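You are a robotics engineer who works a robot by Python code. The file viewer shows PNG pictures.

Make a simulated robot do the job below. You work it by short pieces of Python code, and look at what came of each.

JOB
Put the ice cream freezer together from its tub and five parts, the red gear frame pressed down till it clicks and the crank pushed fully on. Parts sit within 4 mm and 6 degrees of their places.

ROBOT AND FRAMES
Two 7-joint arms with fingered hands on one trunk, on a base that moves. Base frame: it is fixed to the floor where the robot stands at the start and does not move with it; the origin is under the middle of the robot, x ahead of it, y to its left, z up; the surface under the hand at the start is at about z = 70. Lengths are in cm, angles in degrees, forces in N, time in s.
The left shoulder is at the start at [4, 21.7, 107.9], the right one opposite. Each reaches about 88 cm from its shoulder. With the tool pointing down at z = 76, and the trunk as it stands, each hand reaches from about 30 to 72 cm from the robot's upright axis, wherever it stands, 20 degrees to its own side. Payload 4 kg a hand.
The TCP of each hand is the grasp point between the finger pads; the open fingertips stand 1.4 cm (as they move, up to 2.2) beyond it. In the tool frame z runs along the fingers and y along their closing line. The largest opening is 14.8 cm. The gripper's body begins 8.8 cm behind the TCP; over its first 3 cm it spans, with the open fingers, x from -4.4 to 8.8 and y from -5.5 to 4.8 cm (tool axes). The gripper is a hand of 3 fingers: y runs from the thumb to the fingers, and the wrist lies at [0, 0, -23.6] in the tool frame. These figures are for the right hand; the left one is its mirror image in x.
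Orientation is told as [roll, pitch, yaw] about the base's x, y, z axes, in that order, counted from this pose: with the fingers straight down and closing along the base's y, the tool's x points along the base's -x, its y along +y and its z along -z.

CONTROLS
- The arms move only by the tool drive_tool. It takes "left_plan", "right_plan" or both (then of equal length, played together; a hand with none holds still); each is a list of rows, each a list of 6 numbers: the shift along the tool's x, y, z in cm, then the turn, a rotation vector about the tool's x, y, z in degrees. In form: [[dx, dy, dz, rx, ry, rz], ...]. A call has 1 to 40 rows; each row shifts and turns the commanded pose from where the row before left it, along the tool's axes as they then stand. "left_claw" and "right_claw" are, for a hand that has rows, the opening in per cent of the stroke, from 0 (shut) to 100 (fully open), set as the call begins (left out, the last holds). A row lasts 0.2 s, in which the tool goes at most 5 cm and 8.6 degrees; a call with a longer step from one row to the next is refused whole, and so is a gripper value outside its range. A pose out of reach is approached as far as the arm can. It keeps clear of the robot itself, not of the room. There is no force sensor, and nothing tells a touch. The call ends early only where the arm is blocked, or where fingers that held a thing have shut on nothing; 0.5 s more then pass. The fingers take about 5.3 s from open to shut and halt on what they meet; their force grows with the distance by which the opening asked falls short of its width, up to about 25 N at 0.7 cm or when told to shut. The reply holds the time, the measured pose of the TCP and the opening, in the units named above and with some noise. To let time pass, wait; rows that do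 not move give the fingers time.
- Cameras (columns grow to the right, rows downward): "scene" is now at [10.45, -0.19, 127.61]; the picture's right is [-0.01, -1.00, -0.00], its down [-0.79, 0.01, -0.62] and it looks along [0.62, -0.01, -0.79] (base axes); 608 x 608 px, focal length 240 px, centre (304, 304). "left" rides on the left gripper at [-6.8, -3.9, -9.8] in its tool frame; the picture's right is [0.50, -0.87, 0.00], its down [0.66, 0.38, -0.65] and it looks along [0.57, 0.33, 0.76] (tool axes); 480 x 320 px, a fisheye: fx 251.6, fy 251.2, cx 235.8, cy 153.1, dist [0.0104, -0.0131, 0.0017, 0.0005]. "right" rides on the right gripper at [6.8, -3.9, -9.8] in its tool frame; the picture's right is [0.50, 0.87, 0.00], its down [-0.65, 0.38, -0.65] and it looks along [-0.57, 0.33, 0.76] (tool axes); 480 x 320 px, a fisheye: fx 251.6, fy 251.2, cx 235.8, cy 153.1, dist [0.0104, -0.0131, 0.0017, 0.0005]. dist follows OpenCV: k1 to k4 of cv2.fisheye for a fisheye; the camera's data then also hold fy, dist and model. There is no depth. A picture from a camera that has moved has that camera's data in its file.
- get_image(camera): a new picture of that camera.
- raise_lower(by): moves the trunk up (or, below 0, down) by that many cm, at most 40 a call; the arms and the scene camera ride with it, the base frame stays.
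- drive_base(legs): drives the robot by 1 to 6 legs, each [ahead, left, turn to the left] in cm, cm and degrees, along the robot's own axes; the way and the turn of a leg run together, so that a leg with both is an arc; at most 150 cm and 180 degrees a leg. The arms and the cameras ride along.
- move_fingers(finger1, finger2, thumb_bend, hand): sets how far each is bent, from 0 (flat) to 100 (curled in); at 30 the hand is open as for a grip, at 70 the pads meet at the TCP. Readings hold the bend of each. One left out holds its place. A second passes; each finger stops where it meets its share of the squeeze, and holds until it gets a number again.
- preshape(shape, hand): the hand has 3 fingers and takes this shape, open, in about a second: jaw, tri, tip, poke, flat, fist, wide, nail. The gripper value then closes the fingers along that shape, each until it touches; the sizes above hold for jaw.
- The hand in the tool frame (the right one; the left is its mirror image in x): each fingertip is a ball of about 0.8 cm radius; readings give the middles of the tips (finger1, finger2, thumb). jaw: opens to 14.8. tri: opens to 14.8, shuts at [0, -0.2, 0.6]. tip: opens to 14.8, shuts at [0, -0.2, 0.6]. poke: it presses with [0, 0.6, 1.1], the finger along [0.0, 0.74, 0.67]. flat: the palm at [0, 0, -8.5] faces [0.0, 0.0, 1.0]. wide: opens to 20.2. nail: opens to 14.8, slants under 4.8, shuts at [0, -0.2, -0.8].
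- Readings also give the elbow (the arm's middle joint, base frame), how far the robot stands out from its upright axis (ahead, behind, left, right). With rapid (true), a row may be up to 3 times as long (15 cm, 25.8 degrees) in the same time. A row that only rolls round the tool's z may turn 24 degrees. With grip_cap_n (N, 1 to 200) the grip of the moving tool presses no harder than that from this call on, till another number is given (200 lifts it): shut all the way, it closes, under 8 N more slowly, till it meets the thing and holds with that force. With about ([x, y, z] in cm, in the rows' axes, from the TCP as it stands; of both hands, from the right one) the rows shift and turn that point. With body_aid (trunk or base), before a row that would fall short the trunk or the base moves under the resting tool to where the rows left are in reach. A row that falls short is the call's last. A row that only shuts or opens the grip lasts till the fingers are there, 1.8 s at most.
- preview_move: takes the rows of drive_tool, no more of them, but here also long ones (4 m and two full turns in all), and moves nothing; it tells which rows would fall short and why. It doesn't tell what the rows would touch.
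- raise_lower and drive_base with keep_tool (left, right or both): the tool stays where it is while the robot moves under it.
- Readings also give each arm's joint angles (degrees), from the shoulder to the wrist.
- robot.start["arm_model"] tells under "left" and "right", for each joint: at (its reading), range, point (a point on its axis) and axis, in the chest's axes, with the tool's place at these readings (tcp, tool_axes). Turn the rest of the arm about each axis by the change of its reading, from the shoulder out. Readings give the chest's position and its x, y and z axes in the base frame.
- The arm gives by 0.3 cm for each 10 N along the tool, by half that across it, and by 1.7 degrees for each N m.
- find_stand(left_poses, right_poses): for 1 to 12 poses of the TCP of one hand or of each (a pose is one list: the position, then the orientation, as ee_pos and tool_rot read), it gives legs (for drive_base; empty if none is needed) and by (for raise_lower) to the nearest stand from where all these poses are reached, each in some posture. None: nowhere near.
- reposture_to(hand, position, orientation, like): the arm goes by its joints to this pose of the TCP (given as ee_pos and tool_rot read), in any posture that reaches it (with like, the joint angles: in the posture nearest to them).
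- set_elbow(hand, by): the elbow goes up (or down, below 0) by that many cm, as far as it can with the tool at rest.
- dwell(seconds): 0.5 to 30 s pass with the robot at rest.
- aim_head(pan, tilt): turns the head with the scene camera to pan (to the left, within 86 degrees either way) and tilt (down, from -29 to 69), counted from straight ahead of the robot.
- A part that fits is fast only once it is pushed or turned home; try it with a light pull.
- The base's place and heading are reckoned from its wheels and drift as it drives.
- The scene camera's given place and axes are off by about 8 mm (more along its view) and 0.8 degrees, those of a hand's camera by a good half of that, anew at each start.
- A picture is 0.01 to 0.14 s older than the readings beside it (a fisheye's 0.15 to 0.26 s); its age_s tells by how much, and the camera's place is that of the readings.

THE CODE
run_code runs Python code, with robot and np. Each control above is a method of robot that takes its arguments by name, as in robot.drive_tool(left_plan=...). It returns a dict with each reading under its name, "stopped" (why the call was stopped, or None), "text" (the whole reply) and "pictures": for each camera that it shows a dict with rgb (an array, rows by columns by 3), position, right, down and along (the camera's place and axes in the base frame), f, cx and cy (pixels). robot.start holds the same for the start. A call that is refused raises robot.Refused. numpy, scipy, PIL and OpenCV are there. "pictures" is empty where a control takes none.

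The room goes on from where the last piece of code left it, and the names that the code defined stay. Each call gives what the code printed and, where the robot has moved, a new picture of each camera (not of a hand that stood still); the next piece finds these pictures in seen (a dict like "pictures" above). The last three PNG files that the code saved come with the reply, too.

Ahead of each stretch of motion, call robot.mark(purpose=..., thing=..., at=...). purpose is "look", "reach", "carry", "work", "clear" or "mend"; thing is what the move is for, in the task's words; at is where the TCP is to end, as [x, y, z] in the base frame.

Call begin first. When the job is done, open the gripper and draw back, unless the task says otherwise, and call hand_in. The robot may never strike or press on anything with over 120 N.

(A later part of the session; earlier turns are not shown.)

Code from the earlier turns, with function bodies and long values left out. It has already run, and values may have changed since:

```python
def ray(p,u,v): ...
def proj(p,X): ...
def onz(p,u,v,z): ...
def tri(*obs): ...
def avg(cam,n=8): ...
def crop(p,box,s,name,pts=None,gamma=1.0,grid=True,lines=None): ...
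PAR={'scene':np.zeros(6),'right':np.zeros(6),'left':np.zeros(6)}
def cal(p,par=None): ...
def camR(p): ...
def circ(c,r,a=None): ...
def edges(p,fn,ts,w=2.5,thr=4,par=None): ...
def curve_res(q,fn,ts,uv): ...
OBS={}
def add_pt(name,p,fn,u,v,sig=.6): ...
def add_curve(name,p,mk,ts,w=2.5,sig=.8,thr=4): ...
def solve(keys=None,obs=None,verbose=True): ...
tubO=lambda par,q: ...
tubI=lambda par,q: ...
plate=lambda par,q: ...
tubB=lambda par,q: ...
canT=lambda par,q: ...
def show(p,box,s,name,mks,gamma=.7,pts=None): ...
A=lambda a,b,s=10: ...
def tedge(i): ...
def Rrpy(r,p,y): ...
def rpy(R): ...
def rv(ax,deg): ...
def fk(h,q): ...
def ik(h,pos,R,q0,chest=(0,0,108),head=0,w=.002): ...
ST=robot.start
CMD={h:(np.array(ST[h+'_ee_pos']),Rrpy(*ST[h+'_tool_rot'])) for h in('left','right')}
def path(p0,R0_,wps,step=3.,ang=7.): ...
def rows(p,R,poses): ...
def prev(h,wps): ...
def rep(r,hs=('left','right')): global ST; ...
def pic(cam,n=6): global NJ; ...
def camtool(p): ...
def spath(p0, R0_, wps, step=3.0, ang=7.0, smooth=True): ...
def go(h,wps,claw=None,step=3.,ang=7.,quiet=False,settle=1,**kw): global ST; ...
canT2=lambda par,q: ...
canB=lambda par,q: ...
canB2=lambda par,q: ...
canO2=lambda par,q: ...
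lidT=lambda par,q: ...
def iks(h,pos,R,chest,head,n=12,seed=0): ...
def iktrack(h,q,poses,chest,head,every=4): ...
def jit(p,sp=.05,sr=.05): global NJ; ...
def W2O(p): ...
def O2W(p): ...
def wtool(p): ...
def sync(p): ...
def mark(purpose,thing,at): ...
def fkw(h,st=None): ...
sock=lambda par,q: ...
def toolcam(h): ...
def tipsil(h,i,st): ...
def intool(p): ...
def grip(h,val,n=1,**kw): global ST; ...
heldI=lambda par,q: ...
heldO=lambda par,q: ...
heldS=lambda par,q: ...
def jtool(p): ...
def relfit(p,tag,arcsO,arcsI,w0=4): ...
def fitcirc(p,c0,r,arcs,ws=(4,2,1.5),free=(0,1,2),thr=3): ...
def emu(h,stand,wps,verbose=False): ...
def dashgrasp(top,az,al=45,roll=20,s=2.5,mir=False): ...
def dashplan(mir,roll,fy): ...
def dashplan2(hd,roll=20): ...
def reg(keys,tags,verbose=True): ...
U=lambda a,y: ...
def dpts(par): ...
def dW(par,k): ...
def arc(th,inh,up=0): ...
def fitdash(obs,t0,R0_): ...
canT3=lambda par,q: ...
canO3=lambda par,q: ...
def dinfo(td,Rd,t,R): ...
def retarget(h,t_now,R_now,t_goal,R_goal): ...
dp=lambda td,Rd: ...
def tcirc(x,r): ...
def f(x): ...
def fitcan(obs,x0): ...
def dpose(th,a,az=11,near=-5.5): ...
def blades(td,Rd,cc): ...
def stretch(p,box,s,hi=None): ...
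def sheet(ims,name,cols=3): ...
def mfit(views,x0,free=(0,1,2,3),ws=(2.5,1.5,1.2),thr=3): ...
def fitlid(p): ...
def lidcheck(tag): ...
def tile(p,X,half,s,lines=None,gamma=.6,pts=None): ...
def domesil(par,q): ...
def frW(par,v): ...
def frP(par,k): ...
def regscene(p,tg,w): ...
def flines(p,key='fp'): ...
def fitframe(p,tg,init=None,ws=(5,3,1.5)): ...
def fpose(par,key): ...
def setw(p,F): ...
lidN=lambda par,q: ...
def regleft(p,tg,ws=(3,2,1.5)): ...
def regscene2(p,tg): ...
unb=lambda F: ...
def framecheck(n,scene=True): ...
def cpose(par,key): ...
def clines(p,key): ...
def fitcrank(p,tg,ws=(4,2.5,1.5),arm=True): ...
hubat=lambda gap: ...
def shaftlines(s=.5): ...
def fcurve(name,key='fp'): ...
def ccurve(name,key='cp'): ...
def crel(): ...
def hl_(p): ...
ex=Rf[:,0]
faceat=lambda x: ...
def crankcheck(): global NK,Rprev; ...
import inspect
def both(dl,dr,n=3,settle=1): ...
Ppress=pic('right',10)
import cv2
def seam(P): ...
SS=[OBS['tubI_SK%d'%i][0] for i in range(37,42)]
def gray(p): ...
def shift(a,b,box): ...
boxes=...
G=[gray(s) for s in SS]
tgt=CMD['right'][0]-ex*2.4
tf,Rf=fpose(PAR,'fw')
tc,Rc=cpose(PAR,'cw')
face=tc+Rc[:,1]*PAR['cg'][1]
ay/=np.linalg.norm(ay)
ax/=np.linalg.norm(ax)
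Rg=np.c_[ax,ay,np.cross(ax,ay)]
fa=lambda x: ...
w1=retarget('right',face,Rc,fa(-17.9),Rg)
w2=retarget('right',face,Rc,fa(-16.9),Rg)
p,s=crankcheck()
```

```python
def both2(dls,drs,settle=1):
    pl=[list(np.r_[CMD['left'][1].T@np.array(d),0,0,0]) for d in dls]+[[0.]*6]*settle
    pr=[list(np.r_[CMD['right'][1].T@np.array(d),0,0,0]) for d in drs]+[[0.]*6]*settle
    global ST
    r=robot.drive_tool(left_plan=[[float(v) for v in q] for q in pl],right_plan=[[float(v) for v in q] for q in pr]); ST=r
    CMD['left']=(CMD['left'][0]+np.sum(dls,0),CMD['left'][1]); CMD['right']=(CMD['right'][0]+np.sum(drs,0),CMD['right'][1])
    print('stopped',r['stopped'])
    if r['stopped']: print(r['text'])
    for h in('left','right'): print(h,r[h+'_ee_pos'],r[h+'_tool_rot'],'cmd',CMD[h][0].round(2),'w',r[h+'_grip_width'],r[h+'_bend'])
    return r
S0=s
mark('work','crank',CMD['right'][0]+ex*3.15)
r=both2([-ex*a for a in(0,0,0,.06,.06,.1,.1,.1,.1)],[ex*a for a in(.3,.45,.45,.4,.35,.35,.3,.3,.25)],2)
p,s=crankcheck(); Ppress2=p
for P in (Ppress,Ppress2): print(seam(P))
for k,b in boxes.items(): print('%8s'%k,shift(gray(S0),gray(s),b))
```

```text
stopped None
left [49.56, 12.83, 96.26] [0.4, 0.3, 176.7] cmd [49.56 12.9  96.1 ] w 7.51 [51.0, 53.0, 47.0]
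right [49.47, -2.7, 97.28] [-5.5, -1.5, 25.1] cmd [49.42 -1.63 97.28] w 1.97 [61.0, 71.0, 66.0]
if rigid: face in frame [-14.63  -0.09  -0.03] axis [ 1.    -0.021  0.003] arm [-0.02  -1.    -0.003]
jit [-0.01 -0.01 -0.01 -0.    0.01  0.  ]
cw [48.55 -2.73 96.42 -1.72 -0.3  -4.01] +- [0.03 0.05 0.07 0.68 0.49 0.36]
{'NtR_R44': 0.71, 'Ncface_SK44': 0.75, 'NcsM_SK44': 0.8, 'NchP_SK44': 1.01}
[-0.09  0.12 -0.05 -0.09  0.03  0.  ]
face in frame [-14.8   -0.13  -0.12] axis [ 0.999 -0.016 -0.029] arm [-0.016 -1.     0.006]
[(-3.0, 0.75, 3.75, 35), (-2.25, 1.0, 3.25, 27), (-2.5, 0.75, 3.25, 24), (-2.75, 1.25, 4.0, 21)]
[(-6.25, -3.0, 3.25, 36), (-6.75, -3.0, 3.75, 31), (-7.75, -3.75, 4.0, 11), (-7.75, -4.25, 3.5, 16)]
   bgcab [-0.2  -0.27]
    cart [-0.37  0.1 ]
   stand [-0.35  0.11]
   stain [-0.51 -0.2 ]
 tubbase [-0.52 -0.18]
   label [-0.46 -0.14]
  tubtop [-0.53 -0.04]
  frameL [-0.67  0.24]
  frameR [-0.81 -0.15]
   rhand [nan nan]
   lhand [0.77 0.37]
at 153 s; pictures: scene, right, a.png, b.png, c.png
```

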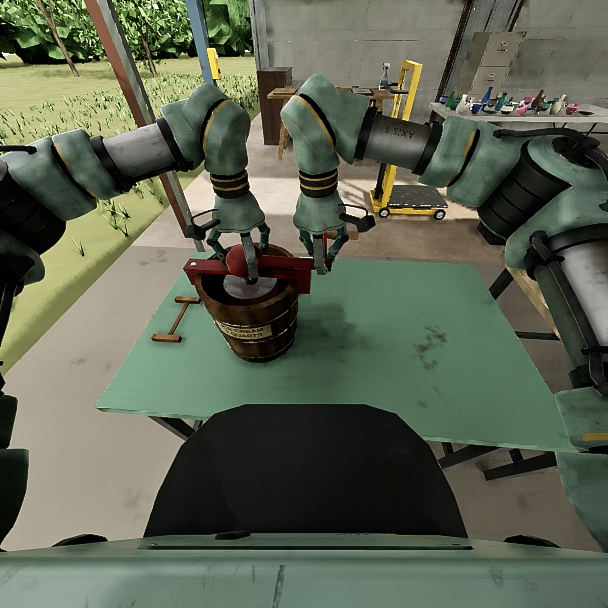

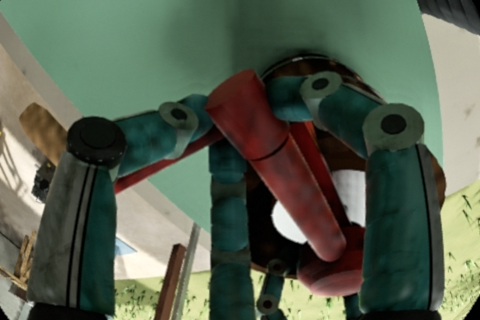

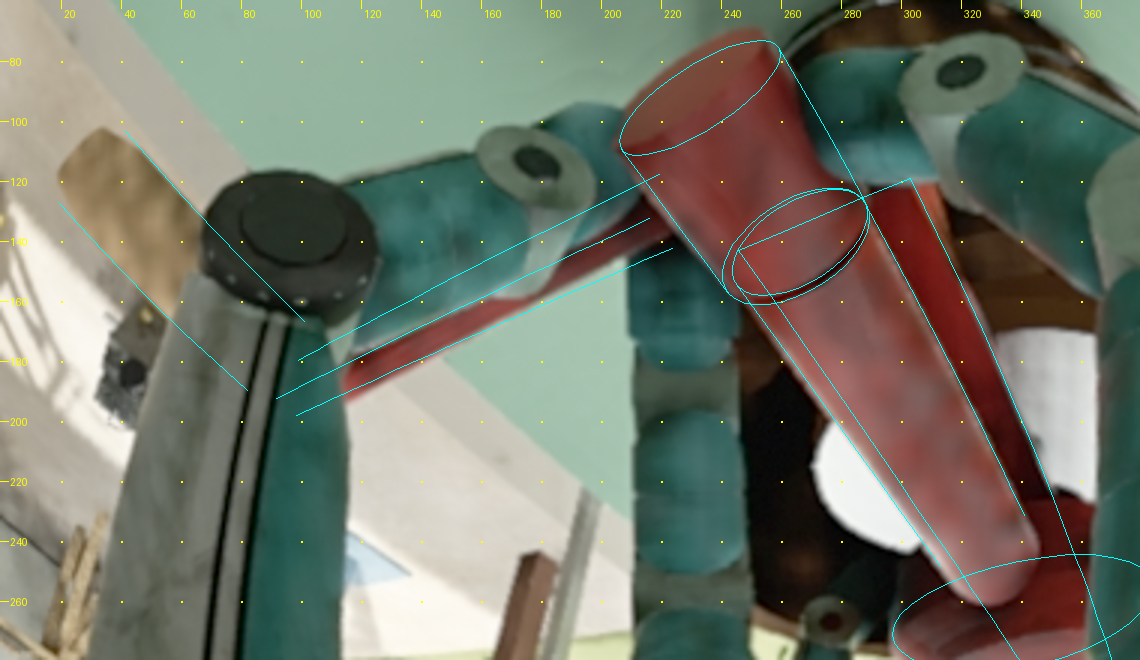

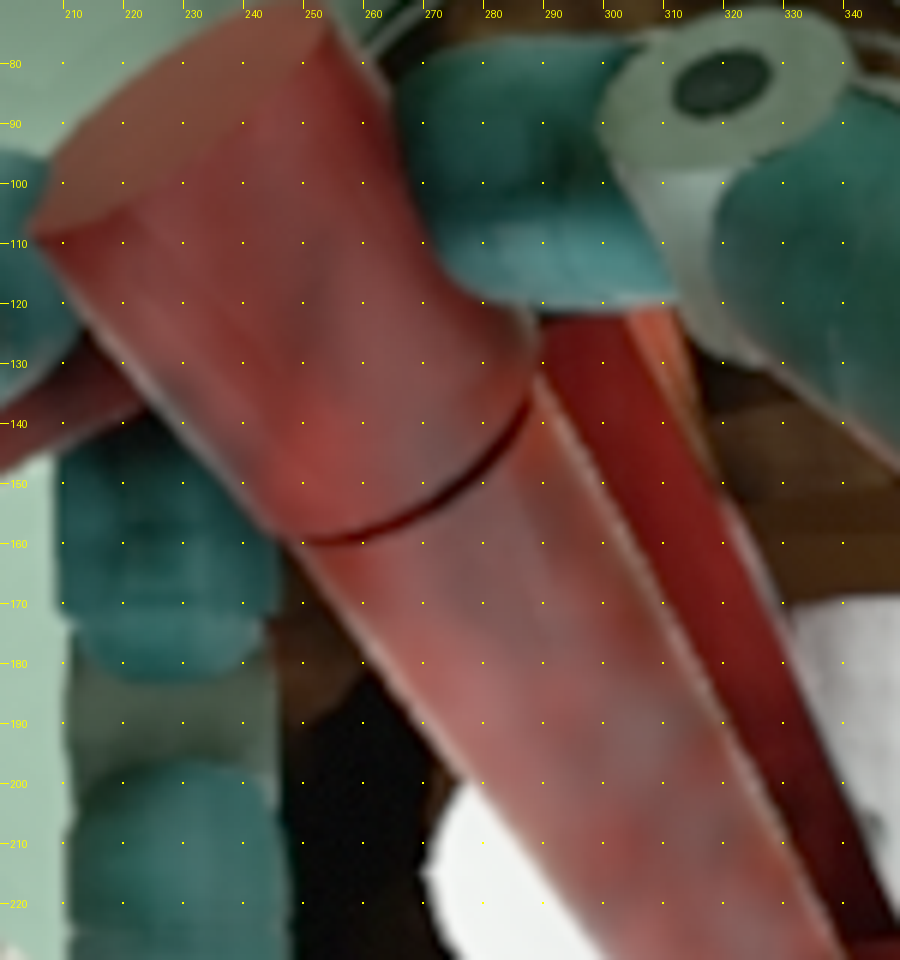

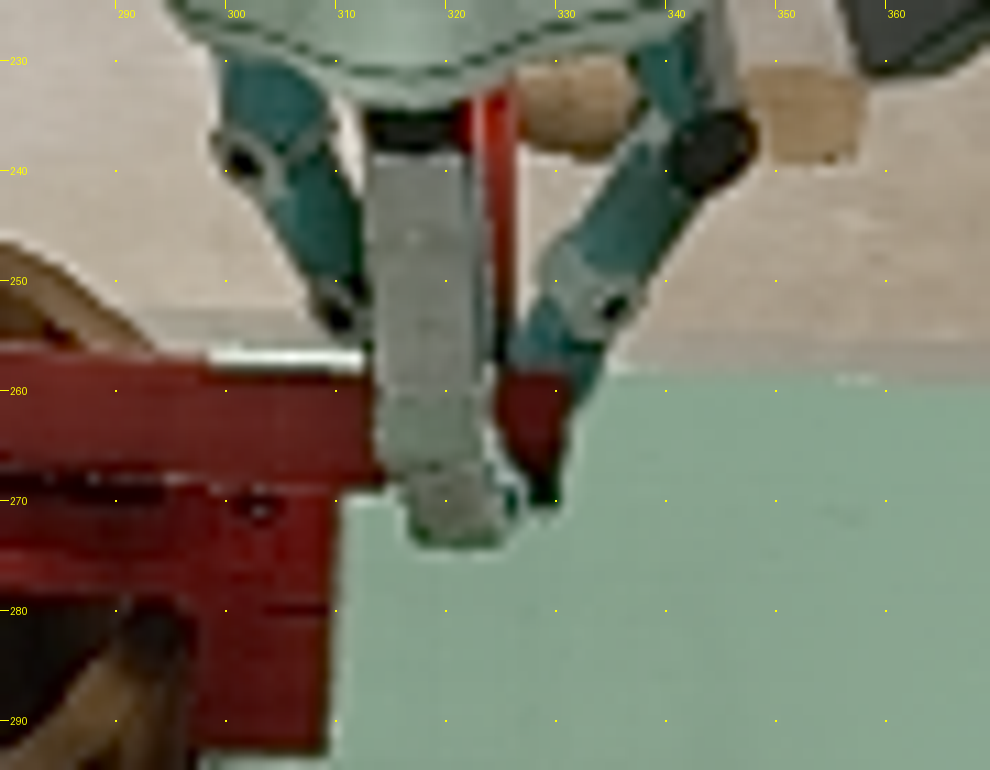

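```python
def both2(dls,drs,settle=1,**kw):
    pl=[list(np.r_[CMD['left'][1].T@np.array(d),0,0,0]) for d in dls]+[[0.]*6]*settle
    pr=[list(np.r_[CMD['right'][1].T@np.array(d),0,0,0]) for d in drs]+[[0.]*6]*settle
    global ST
    r=robot.drive_tool(left_plan=[[float(v) for v in q] for q in pl],right_plan=[[float(v) for v in q] for q in pr],**kw); ST=r
    CMD['left']=(CMD['left'][0]+np.sum(dls,0),CMD['left'][1]); CMD['right']=(CMD['right'][0]+np.sum(drs,0),CMD['right'][1])
    print('stopped',r['stopped'])
    if r['stopped']: print(r['text'])
    for h in('left','right'): print(h,r[h+'_ee_pos'],r[h+'_tool_rot'],'cmd',CMD[h][0].round(2),'w',r[h+'_grip_width'],r[h+'_bend'])
    return r
Spress2=s
ez=np.array([0,0,1.])
drs=[-ex*a+ez*b for a,b in((.15,0),(.2,0),(.15,0),(.1,0),(.05,0),(0,.2),(0,.6),(0,1.),(0,1.2),(0,1.),(0,.5))]
dls=[ex*a for a in(.1,.1,.05,0,0,0,0,0,0,0,0)]
mark('clear','crank',CMD['right'][0]+np.sum(drs,0))
r=both2(dls,drs,1,right_claw=48)
p=pic('right',10); s=pic('scene',10); Srel=s; Prel=p
for k,b in boxes.items(): print('%8s'%k,shift(gray(S0),gray(s),b))
crop(p,(0,0,400,280),3,'a.png',gamma=.6); crop(s,(280,215,380,300),10,'c.png',gamma=.6)
```

```text
stopped None
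left [49.56, 13.0, 96.37] [0.7, 0.3, 176.6] cmd [49.57 13.15 96.1 ] w 7.45 [51.0, 53.0, 48.0]
right [49.42, -2.3, 101.82] [-5.2, -1.9, 26.1] cmd [ 49.38  -2.28 101.78] w 7.19 [50.0, 51.0, 50.0]
   bgcab [ 4.12 -8.62]
    cart [-0.16 -0.1 ]
   stand [ 0.05 -0.03]
   stain [0.06 0.03]
 tubbase [ 0.05 -0.18]
   label [ 0.14 -0.25]
  tubtop [ 0.08 -0.19]
  frameL [0.02 0.11]
  frameR [ 0.02 -0.28]
   rhand [-0.73  2.69]
   lhand [0.93 0.15]
at 156 s; pictures: scene, right, a.png, c.png
```

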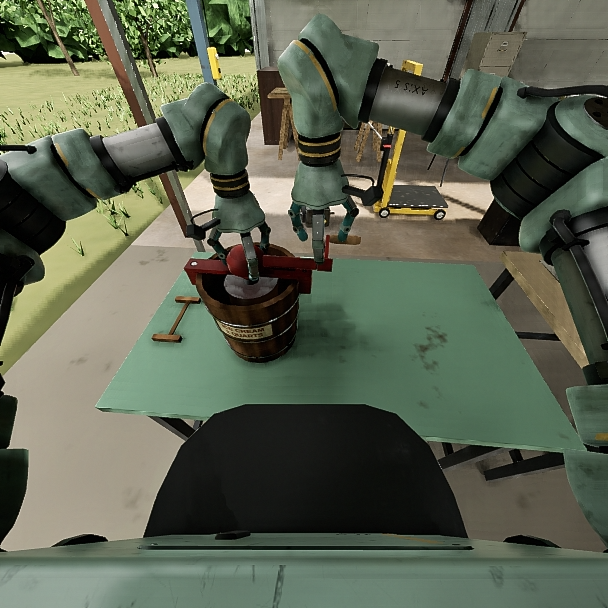

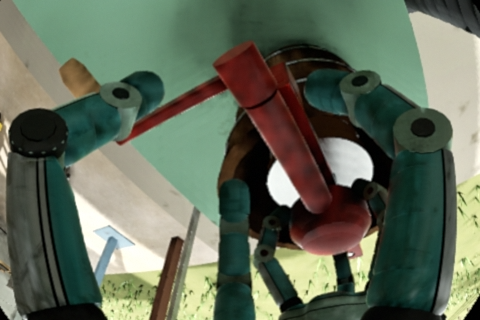

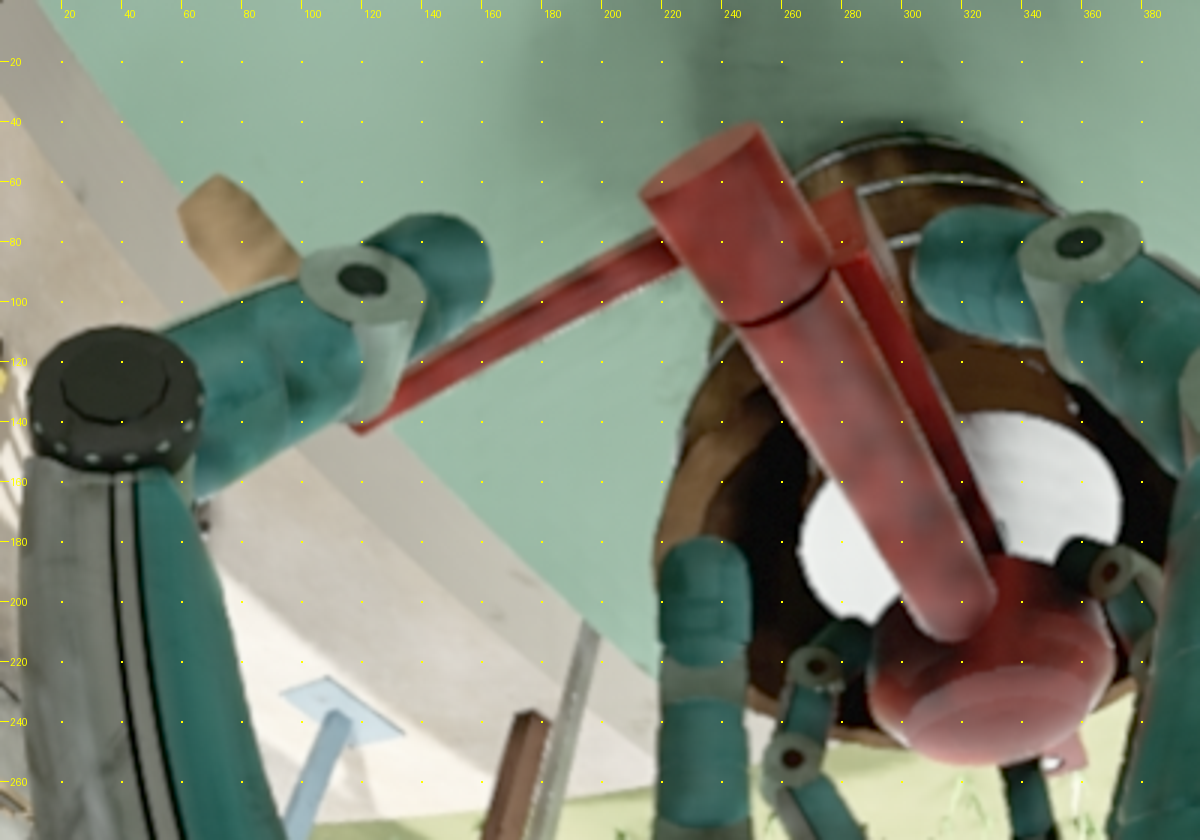

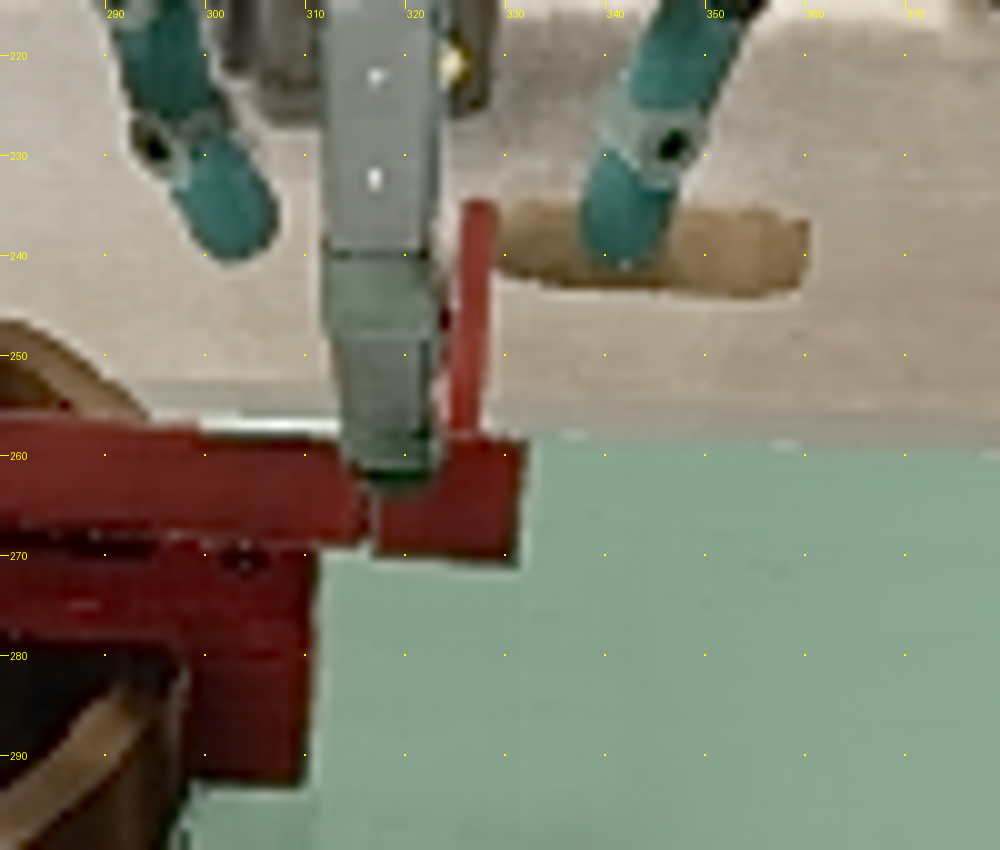

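```python
print(PAR['hg'],PAR['sq'])
p=Prel; s=Srel; jit(p,.2,.12); jit(s); PAR[p['jit']][:]=[0,.15,-.15,.05,.08,.04]
regscene2(s,'SF')
PAR['cw']=np.array([48.47,-3.1,96.46,1.,6.,-3.])
CR2=dict(back=A(0,345,15),face=A(20,160,14),sM=A(-1.2,1.3,.3),sP=np.array([-1.2,-1,-.8,.9,1.1,1.3]),aTL=A(2.5,9,.5),aBR=A(2.5,12,.5),hP=np.array([-7,-6.5,-6.]),hM=np.array([-7,-6.5,-6.]))
CS2=dict(back=A(80,200,20),sP=A(-1.3,-.7,.2),sM=A(-1.2,1.2,.3),hP=np.r_[A(-2.6,-1.7,.3),A(-7.4,-6.4,.3)],hM=np.r_[A(-2.6,-1.7,.3),A(-7.4,-6.4,.3)])
for it,w in enumerate((5,3,2,1.5)):
    for q,tg,fo,co in((p,'RF',dict(tL=A(-14,-6,1),tR=A(-14,-6,1),eL=A(-12,-6,1)),CR2),(s,'SF',{},CS2)):
        for k,ts in fo.items(): add_curve('N%s_%s'%(k,tg),q,fcurve(k,'fw'),ts,w if q is p else 1.5)
        for k,ts in co.items(): add_curve('Nc%s_%s'%(k,tg),q,ccurve(k,'cw'),ts,w if q is p else min(w,2))
    add_curve('Nlid_RF',p,lidN,np.r_[A(-55,10,8),A(205,245,8)],w)
    solve(['cw',p['jit']],[n for n in OBS if n[0]=='N' and n.split('_')[-1] in('RF','SF')],it==3)
print(PAR[p['jit']].round(2)); crel()
crop(cal(p),(20,20,400,240),3,'a.png',gamma=.6,lines=flines(p,'fw')+clines(p,'cw')+hl_(p))
crop(cal(s),(280,220,370,295),11,'c.png',gamma=.6,lines=flines(s,'fw')+clines(s,'cw')+hl_(s))
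crop(p,(190,30,320,140),8,'b.png',gamma=.6)
```

```text
[11.58497058  1.05701325] [ 0.51480209 17.37514276]
jit [-0.01 -0.01 -0.02 -0.    0.01  0.01]
cw [48.42 -3.1  96.59 -0.58  6.06 -3.7 ] +- [0.03 0.04 0.06 0.51 0.38 0.23]
{'NtR_RF': 0.75, 'NcaBR_RF': 0.88}
[-0.19  0.08 -0.16 -0.01  0.06 -0.01]
face in frame [-15.17  -0.01   0.08] axis [ 1.    -0.01  -0.009] arm [-0.011 -0.994 -0.104]
at 156 s; pictures: a.png, c.png, b.png
```

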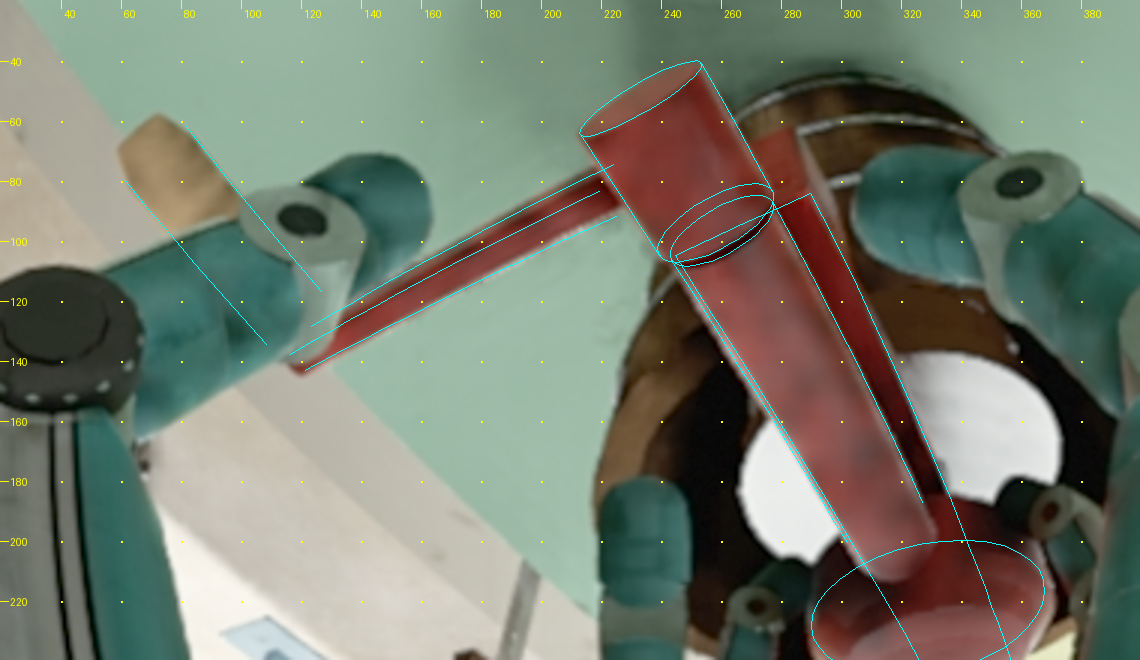

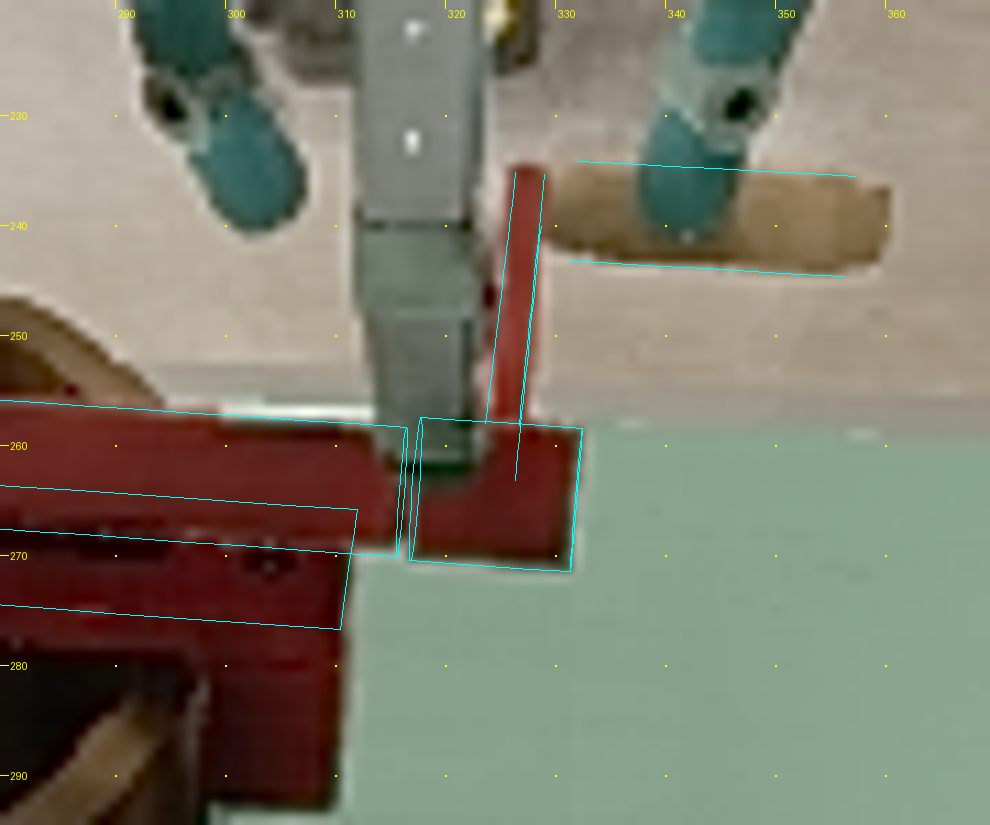

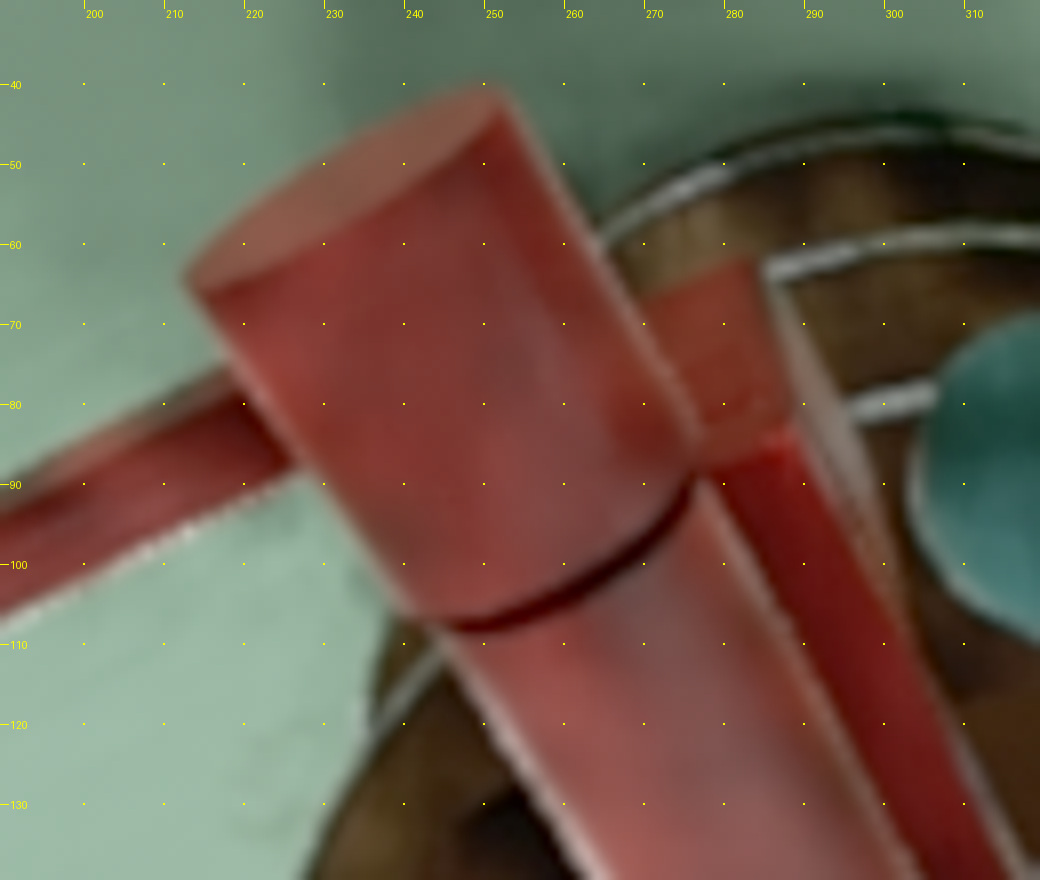

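```python
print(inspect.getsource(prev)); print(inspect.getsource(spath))
am=robot.start['arm_model']['right']
print(am if not isinstance(am,dict) else {k:(v if k!='joints' else [(j['at'],j['range']) for j in v]) for k,v in am.items()})
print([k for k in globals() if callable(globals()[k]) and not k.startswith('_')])
pl=pic('left',8); crop(pl,(0,0,480,320),2.5,'a.png',gamma=.6)
```

```text
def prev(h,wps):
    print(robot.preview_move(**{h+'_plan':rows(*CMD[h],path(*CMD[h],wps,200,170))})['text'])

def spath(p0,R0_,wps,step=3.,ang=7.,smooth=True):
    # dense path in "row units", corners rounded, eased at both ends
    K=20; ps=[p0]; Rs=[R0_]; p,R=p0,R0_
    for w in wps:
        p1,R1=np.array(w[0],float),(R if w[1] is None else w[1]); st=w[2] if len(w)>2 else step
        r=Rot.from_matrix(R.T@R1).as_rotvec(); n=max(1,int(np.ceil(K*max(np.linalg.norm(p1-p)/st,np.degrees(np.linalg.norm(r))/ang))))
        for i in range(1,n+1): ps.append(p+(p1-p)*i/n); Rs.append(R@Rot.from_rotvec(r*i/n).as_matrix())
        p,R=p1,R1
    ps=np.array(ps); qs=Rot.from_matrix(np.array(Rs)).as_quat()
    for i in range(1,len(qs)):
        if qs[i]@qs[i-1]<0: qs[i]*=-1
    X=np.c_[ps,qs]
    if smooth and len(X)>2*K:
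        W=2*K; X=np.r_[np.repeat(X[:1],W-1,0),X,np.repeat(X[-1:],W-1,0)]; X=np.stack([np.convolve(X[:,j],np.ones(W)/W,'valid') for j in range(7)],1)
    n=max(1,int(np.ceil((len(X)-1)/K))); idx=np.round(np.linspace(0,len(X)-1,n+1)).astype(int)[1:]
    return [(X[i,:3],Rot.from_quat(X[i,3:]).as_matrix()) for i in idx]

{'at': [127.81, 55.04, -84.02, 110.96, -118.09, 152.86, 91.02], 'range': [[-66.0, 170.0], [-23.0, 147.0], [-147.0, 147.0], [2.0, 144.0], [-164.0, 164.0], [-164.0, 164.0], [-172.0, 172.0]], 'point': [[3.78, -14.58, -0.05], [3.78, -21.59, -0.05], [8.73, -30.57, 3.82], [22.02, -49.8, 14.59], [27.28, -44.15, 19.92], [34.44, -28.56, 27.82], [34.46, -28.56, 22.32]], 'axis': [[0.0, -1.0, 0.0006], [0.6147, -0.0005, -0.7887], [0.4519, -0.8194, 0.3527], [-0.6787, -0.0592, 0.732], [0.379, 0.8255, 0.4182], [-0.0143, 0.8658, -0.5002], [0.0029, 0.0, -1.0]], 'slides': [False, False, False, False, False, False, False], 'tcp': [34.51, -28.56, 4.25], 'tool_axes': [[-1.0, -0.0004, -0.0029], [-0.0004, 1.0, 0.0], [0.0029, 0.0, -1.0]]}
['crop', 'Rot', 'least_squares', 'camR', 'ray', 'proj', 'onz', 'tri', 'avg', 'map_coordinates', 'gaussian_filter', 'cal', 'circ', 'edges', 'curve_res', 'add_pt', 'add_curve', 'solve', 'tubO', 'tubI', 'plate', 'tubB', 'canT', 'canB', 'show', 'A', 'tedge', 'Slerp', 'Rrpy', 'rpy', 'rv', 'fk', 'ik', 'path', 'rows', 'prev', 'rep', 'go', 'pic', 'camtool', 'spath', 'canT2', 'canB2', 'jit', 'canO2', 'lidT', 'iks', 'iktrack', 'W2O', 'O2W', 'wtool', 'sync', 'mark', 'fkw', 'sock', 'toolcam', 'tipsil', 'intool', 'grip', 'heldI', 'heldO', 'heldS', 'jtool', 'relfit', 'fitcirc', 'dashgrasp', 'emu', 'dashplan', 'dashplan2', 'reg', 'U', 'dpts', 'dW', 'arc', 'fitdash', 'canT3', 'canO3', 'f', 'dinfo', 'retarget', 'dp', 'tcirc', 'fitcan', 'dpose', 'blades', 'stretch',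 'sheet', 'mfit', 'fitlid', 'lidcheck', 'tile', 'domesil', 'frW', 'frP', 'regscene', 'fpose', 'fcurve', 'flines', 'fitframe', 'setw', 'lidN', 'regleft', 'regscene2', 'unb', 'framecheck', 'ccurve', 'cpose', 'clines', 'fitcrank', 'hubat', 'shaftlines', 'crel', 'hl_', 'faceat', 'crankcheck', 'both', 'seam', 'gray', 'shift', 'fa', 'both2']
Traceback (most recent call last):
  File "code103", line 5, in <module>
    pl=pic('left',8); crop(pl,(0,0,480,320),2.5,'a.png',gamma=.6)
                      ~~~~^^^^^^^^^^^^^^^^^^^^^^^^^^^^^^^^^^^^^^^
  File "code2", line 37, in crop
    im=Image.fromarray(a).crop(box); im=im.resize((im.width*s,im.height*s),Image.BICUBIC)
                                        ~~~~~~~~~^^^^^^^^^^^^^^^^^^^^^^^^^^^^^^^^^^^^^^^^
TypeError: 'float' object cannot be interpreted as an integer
at 156 s; pictures: none, as the robot has not moved
```

```python
pl=pic('left',8); crop(pl,(0,0,480,320),3,'a.png',gamma=.6)
```

```text
at 156 s; pictures: a.png
```

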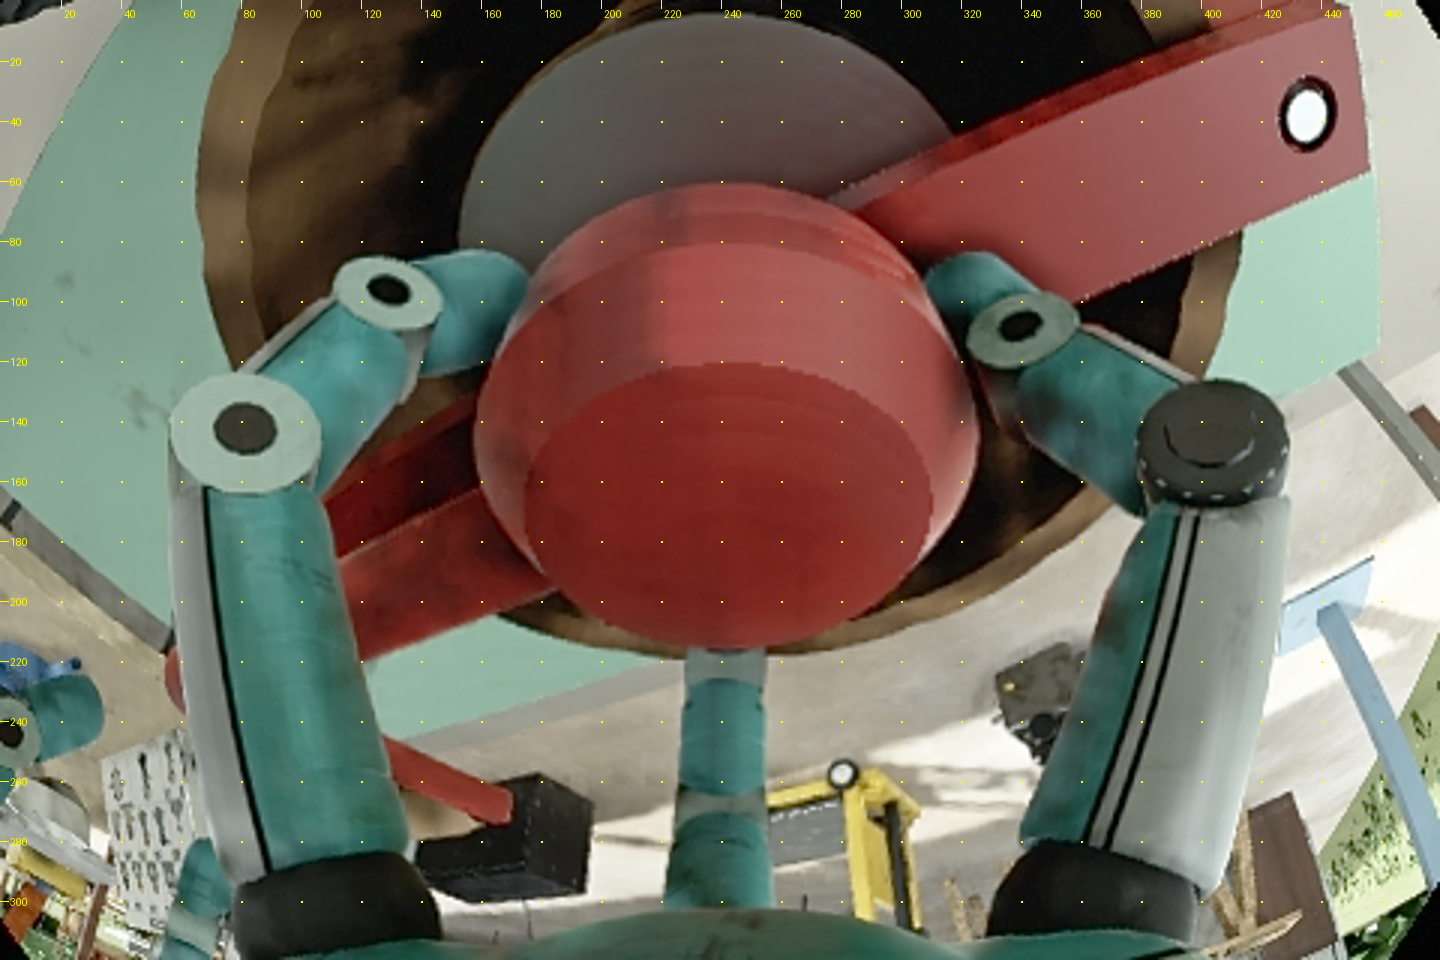

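```python
tf,Rf=fpose(PAR,'fw'); up=Rf[:,2]; fw_=-Rf[:,1]
def Rax(phi):
    y=up*np.cos(np.radians(phi))+fw_*np.sin(np.radians(phi)); return np.c_[np.cross(y,ex),y,ex]
axp=lambda x: tf+Rf@[x,-.02,PAR['fg'][4]+.02]
print(axp(-17.5))
for name,ph in (('a',96),('b',-24),('c',-144)):
    print(name)
    wps=[(axp(-22.5),Rax(ph)),(axp(-17.5),Rax(ph)),(axp(-21),Rax(ph)),(axp(-21),Rax(ph+84)),(axp(-17),Rax(ph+84))]
    prev('right',wps)
    ps=spath(*CMD['right'],wps,3,7)
    iktrack('right',np.array(ST['right_joint angles']),ps,np.array(ST['chest position']),3.1,every=5)
```

```text
[48.40096168 -3.91929344 96.51822476]
a
right hand would fall short: row 4, 5 (row 4: joint 3, 7 at its end (1 is at the shoulder); short by 0.2 cm and 21.0 degrees; another posture of the arm reaches the last pose; with body_aid the robot looks for a place from which the rows are in reach)
right fingertips at the last pose, as now bent (base frame): [[52.3, -3.2, 94.4], [44.7, -2.8, 94.4], [48.5, -3.0, 101.0]]
0 [ 49.4  -2.4 101.7] [ 108.   12.  -86.   80. -124.  129.   91.] 0.0 [ 38. -26. 119.]
5 [ 49.1  -3.8 100.5] [  99.   17.  -77.   69. -114.  132.  101.] 0.0 [ 38. -29. 114.]
10 [48.8 -5.4 99.3] [  81.   23.  -54.   69. -113.  134.  121.] 0.0 [ 38. -33. 105.]
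15 [48.5 -6.9 98.1] [  57.   19.  -15.   78. -126.  138.  146.] 0.0 [ 34. -32.  91.]
20 [48.2 -8.5 96.9] [  39.    3.   18.   95. -143.  142.  170.] 0.0 [ 28. -25.  82.]
25 [48.2 -7.3 96.5] [  38.   -7.   28.  100. -162.  153.  170.] 0.24 [ 27. -19.  81.]
26 [48.2 -7.4 96.5] [  38.   -6.   29.   96. -162.  155.  170.] 2.16 [ 27. -19.  81.]
27 [48.2 -7.4 96.5] [  39.   -5.   29.   92. -162.  157.  170.] 4.26 [ 28. -20.  81.]
28 [48.2 -7.4 96.5] [  39.   -4.   29.   87. -162.  159.  170.] 6.22 [ 28. -21.  81.]
29 [48.2 -7.4 96.5] [  40.   -2.   28.   81. -162.  161.  170.] 8.24 [ 28. -22.  82.]
30 [48.2 -7.4 96.5] [  41.   -0.   27.   75. -162.  162.  170.] 10.08 [ 29. -23.  82.]
31 [48.2 -7.4 96.5] [  44.    2.   25.   65. -162.  162.  170.] 11.94 [ 30. -24.  84.]
32 [48.2 -7.4 96.5] [  49.    5.   21.   53. -162.  162.  170.] 13.54 [ 32. -26.  86.]
33 [48.2 -7.4 96.5] [  58.    9.   14.   33. -162.  162.  170.] 14.83 [ 35. -28.  91.]
34 [48.2 -7.4 96.5] [  73.   12.    9.    4. -162.  156.  170.] 14.92 [ 38. -29. 100.]
35 [48.2 -7.4 96.5] [  72.   12.    3.    4. -162.  162.  170.] 15.29 [ 38. -29. 100.]
36 [48.2 -7.3 96.5] [  70.   12.    4.    4. -162.  162.  170.] 15.98 [ 38. -29.  99.]
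37 [48.3 -6.  96.5] [  69.   11.    4.    4. -162.  162.  170.] 16.89 [ 38. -28.  98.]
38 [48.4 -4.2 96.5] [  69.    9.    4.    4. -162.  162.  170.] 17.41 [ 38. -27.  98.]
39 [48.4 -3.4 96.5] [  69.    9.    4.    4. -162.  162.  170.] 17.58 [ 38. -27.  98.]
b
every row is in reach
right fingertips at the last pose, as now bent (base frame): [[48.5, -3.0, 101.0], [52.3, -3.2, 94.4], [44.7, -2.8, 94.4]]
0 [ 49.4  -2.4 101.7] [ 108.   13.  -85.   82. -124.  128.   92.] 0.0 [ 38. -27. 119.]
5 [48.9 -4.7 99.8] [  86.   32.  -60.   99. -115.  106.  103.] 0.0 [ 36. -39. 107.]
10 [48.5 -7.2 97.9] [ 55.  41. -36. 104. -96.  81.  96.] 0.0 [ 29. -44.  94.]
15 [48.3 -5.5 96.5] [ 38.  35. -27. 101. -78.  66.  82.] 0.0 [ 25. -42.  85.]
20 [48.2 -7.4 96.5] [ 38.  39. -29. 101. -72.  65. 103.] 0.0 [ 24. -44.  87.]
25 [48.2 -7.4 96.5] [ 44.  45. -40. 101. -60.  57. 132.] 0.0 [ 25. -46.  90.]
30 [48.4 -4.2 96.5] [ 51.  45. -52. 101. -52.  48. 157.] 0.0 [ 27. -46.  92.]
31 [48.4 -3.4 96.5] [ 51.  44. -52. 102. -53.  47. 157.] 0.0 [ 27. -46.  92.]
c
every row is in reach
right fingertips at the last pose, as now bent (base frame): [[44.7, -2.8, 94.4], [48.5, -3.0, 101.0], [52.3, -3.2, 94.4]]
0 [ 49.4  -2.4 101.7] [ 108.   13.  -85.   83. -125.  128.   91.] 0.0 [ 38. -27. 119.]
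5 [ 49.1  -4.  100.4] [ 101.   30.  -79.  112. -130.  103.   96.] 0.0 [ 36. -37. 115.]
10 [48.7 -5.7 99.1] [  87.   48.  -74.  128. -133.   69.   87.] 0.0 [ 31. -47. 107.]
15 [48.4 -7.4 97.7] [ 68.  59. -69. 121. -94.  27.  34.] 0.0 [ 25. -52. 101.]
20 [48.2 -7.3 96.5] [ 44.  46. -41. 101. -59.  56. -46.] 0.0 [ 25. -47.  90.]
25 [48.2 -7.4 96.5] [ 47.  47. -45. 101. -54.  54. -31.] 0.0 [ 25. -47.  91.]
30 [48.2 -7.4 96.5] [ 51.  50. -52. 101. -47.  51.  -1.] 0.0 [ 25. -48.  93.]
35 [48.3 -6.  96.5] [ 56.  50. -61. 101. -39.  46.  26.] 0.0 [ 26. -48.  95.]
37 [48.4 -3.4 96.5] [ 58.  47. -63. 102. -40.  42.  29.] 0.0 [ 28. -47.  95.]
at 156 s; pictures: scene
```

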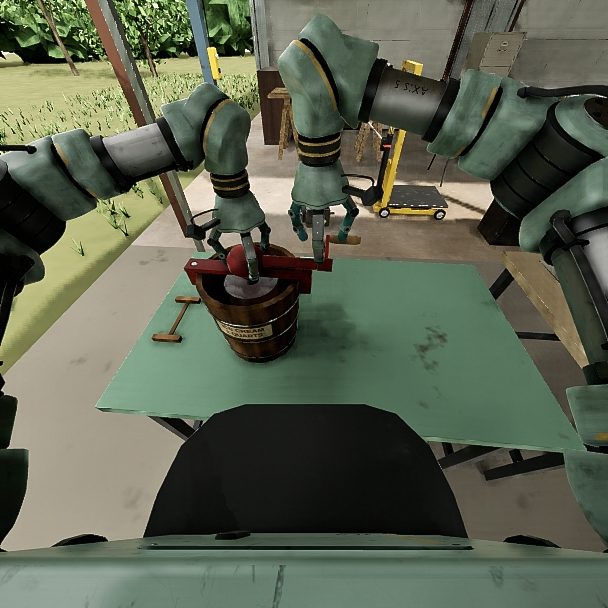

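```python
wps=[(axp(-21),Rax(-24)),(axp(-17.5),Rax(-24),1.2)]
ps=spath(*CMD['right'],wps,3,7)
tc,Rc=cpose(PAR,'cw')
segs=[(tc-Rc[:,1]*1.5,tc+Rc[:,1]*14,1.4),(tc,tc+Rc[:,0]*12,.7),(tc+Rc[:,0]*11.6,tc+Rc[:,0]*11.6-Rc[:,1]*8,1.1)]
def sd(P,a,b): 
    t=np.clip((P-a)@(b-a)/((b-a)@(b-a)),0,1); return np.linalg.norm(P-a-t[:,None]*(b-a),axis=1)
F=np.array([[rr*c,rr*s_,z] for c,s_ in((.866,.5),(-.866,.5),(0,-1)) for rr,z in((3.6,.5),(4.4,.5),(5.3,-1.3),(6,-4),(5,-8))]+[[6.8,-3.9,-9.8]])
print([round(min((sd(F@R.T+p,a,b)-r_).min() for a,b,r_ in segs)-.9,1) for p,R in ps])
mark('mend','crank',wps[-1][0])
r=go('right',wps,claw=38)
p=pic('right',10); s=pic('scene',10)
crop(cal(p),(60,0,420,280),3,'a.png',gamma=.6,lines=flines(p,'fw')+clines(p,'cw')+hl_(p))
crop(cal(s),(280,220,380,305),10,'c.png',gamma=.6)
```

```text
[np.float64(2.8), np.float64(2.6), np.float64(2.3), np.float64(1.8), np.float64(1.3), np.float64(1.0), np.float64(0.9), np.float64(0.8), np.float64(0.8), np.float64(1.0), np.float64(1.2), np.float64(1.4), np.float64(1.6), np.float64(1.7), np.float64(1.7), np.float64(1.4), np.float64(1.3), np.float64(1.3), np.float64(1.3)]
t 160.3 stopped None chest [-2.05, -1.77, 107.84] base [-2.59, -1.83, 3.1]
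right [48.52, -4.15, 96.64] [90.3, -24.2, -3.3] cmd [48.4  -3.92 96.52] [ 89.9 -23.9  -3. ] w 5.54 q [35.3, 27.3, -18.6, 101.8, -90.0, 74.3, 84.4] elbow [25.25, -38.01, 82.36] tips [[3.09, 1.81, 0.7], [-3.14, 1.75, 0.61], [-0.03, -3.57, 0.65]] bend [55.0, 55.0, 55.0]
at 160 s; pictures: scene, right, a.png, c.png
```

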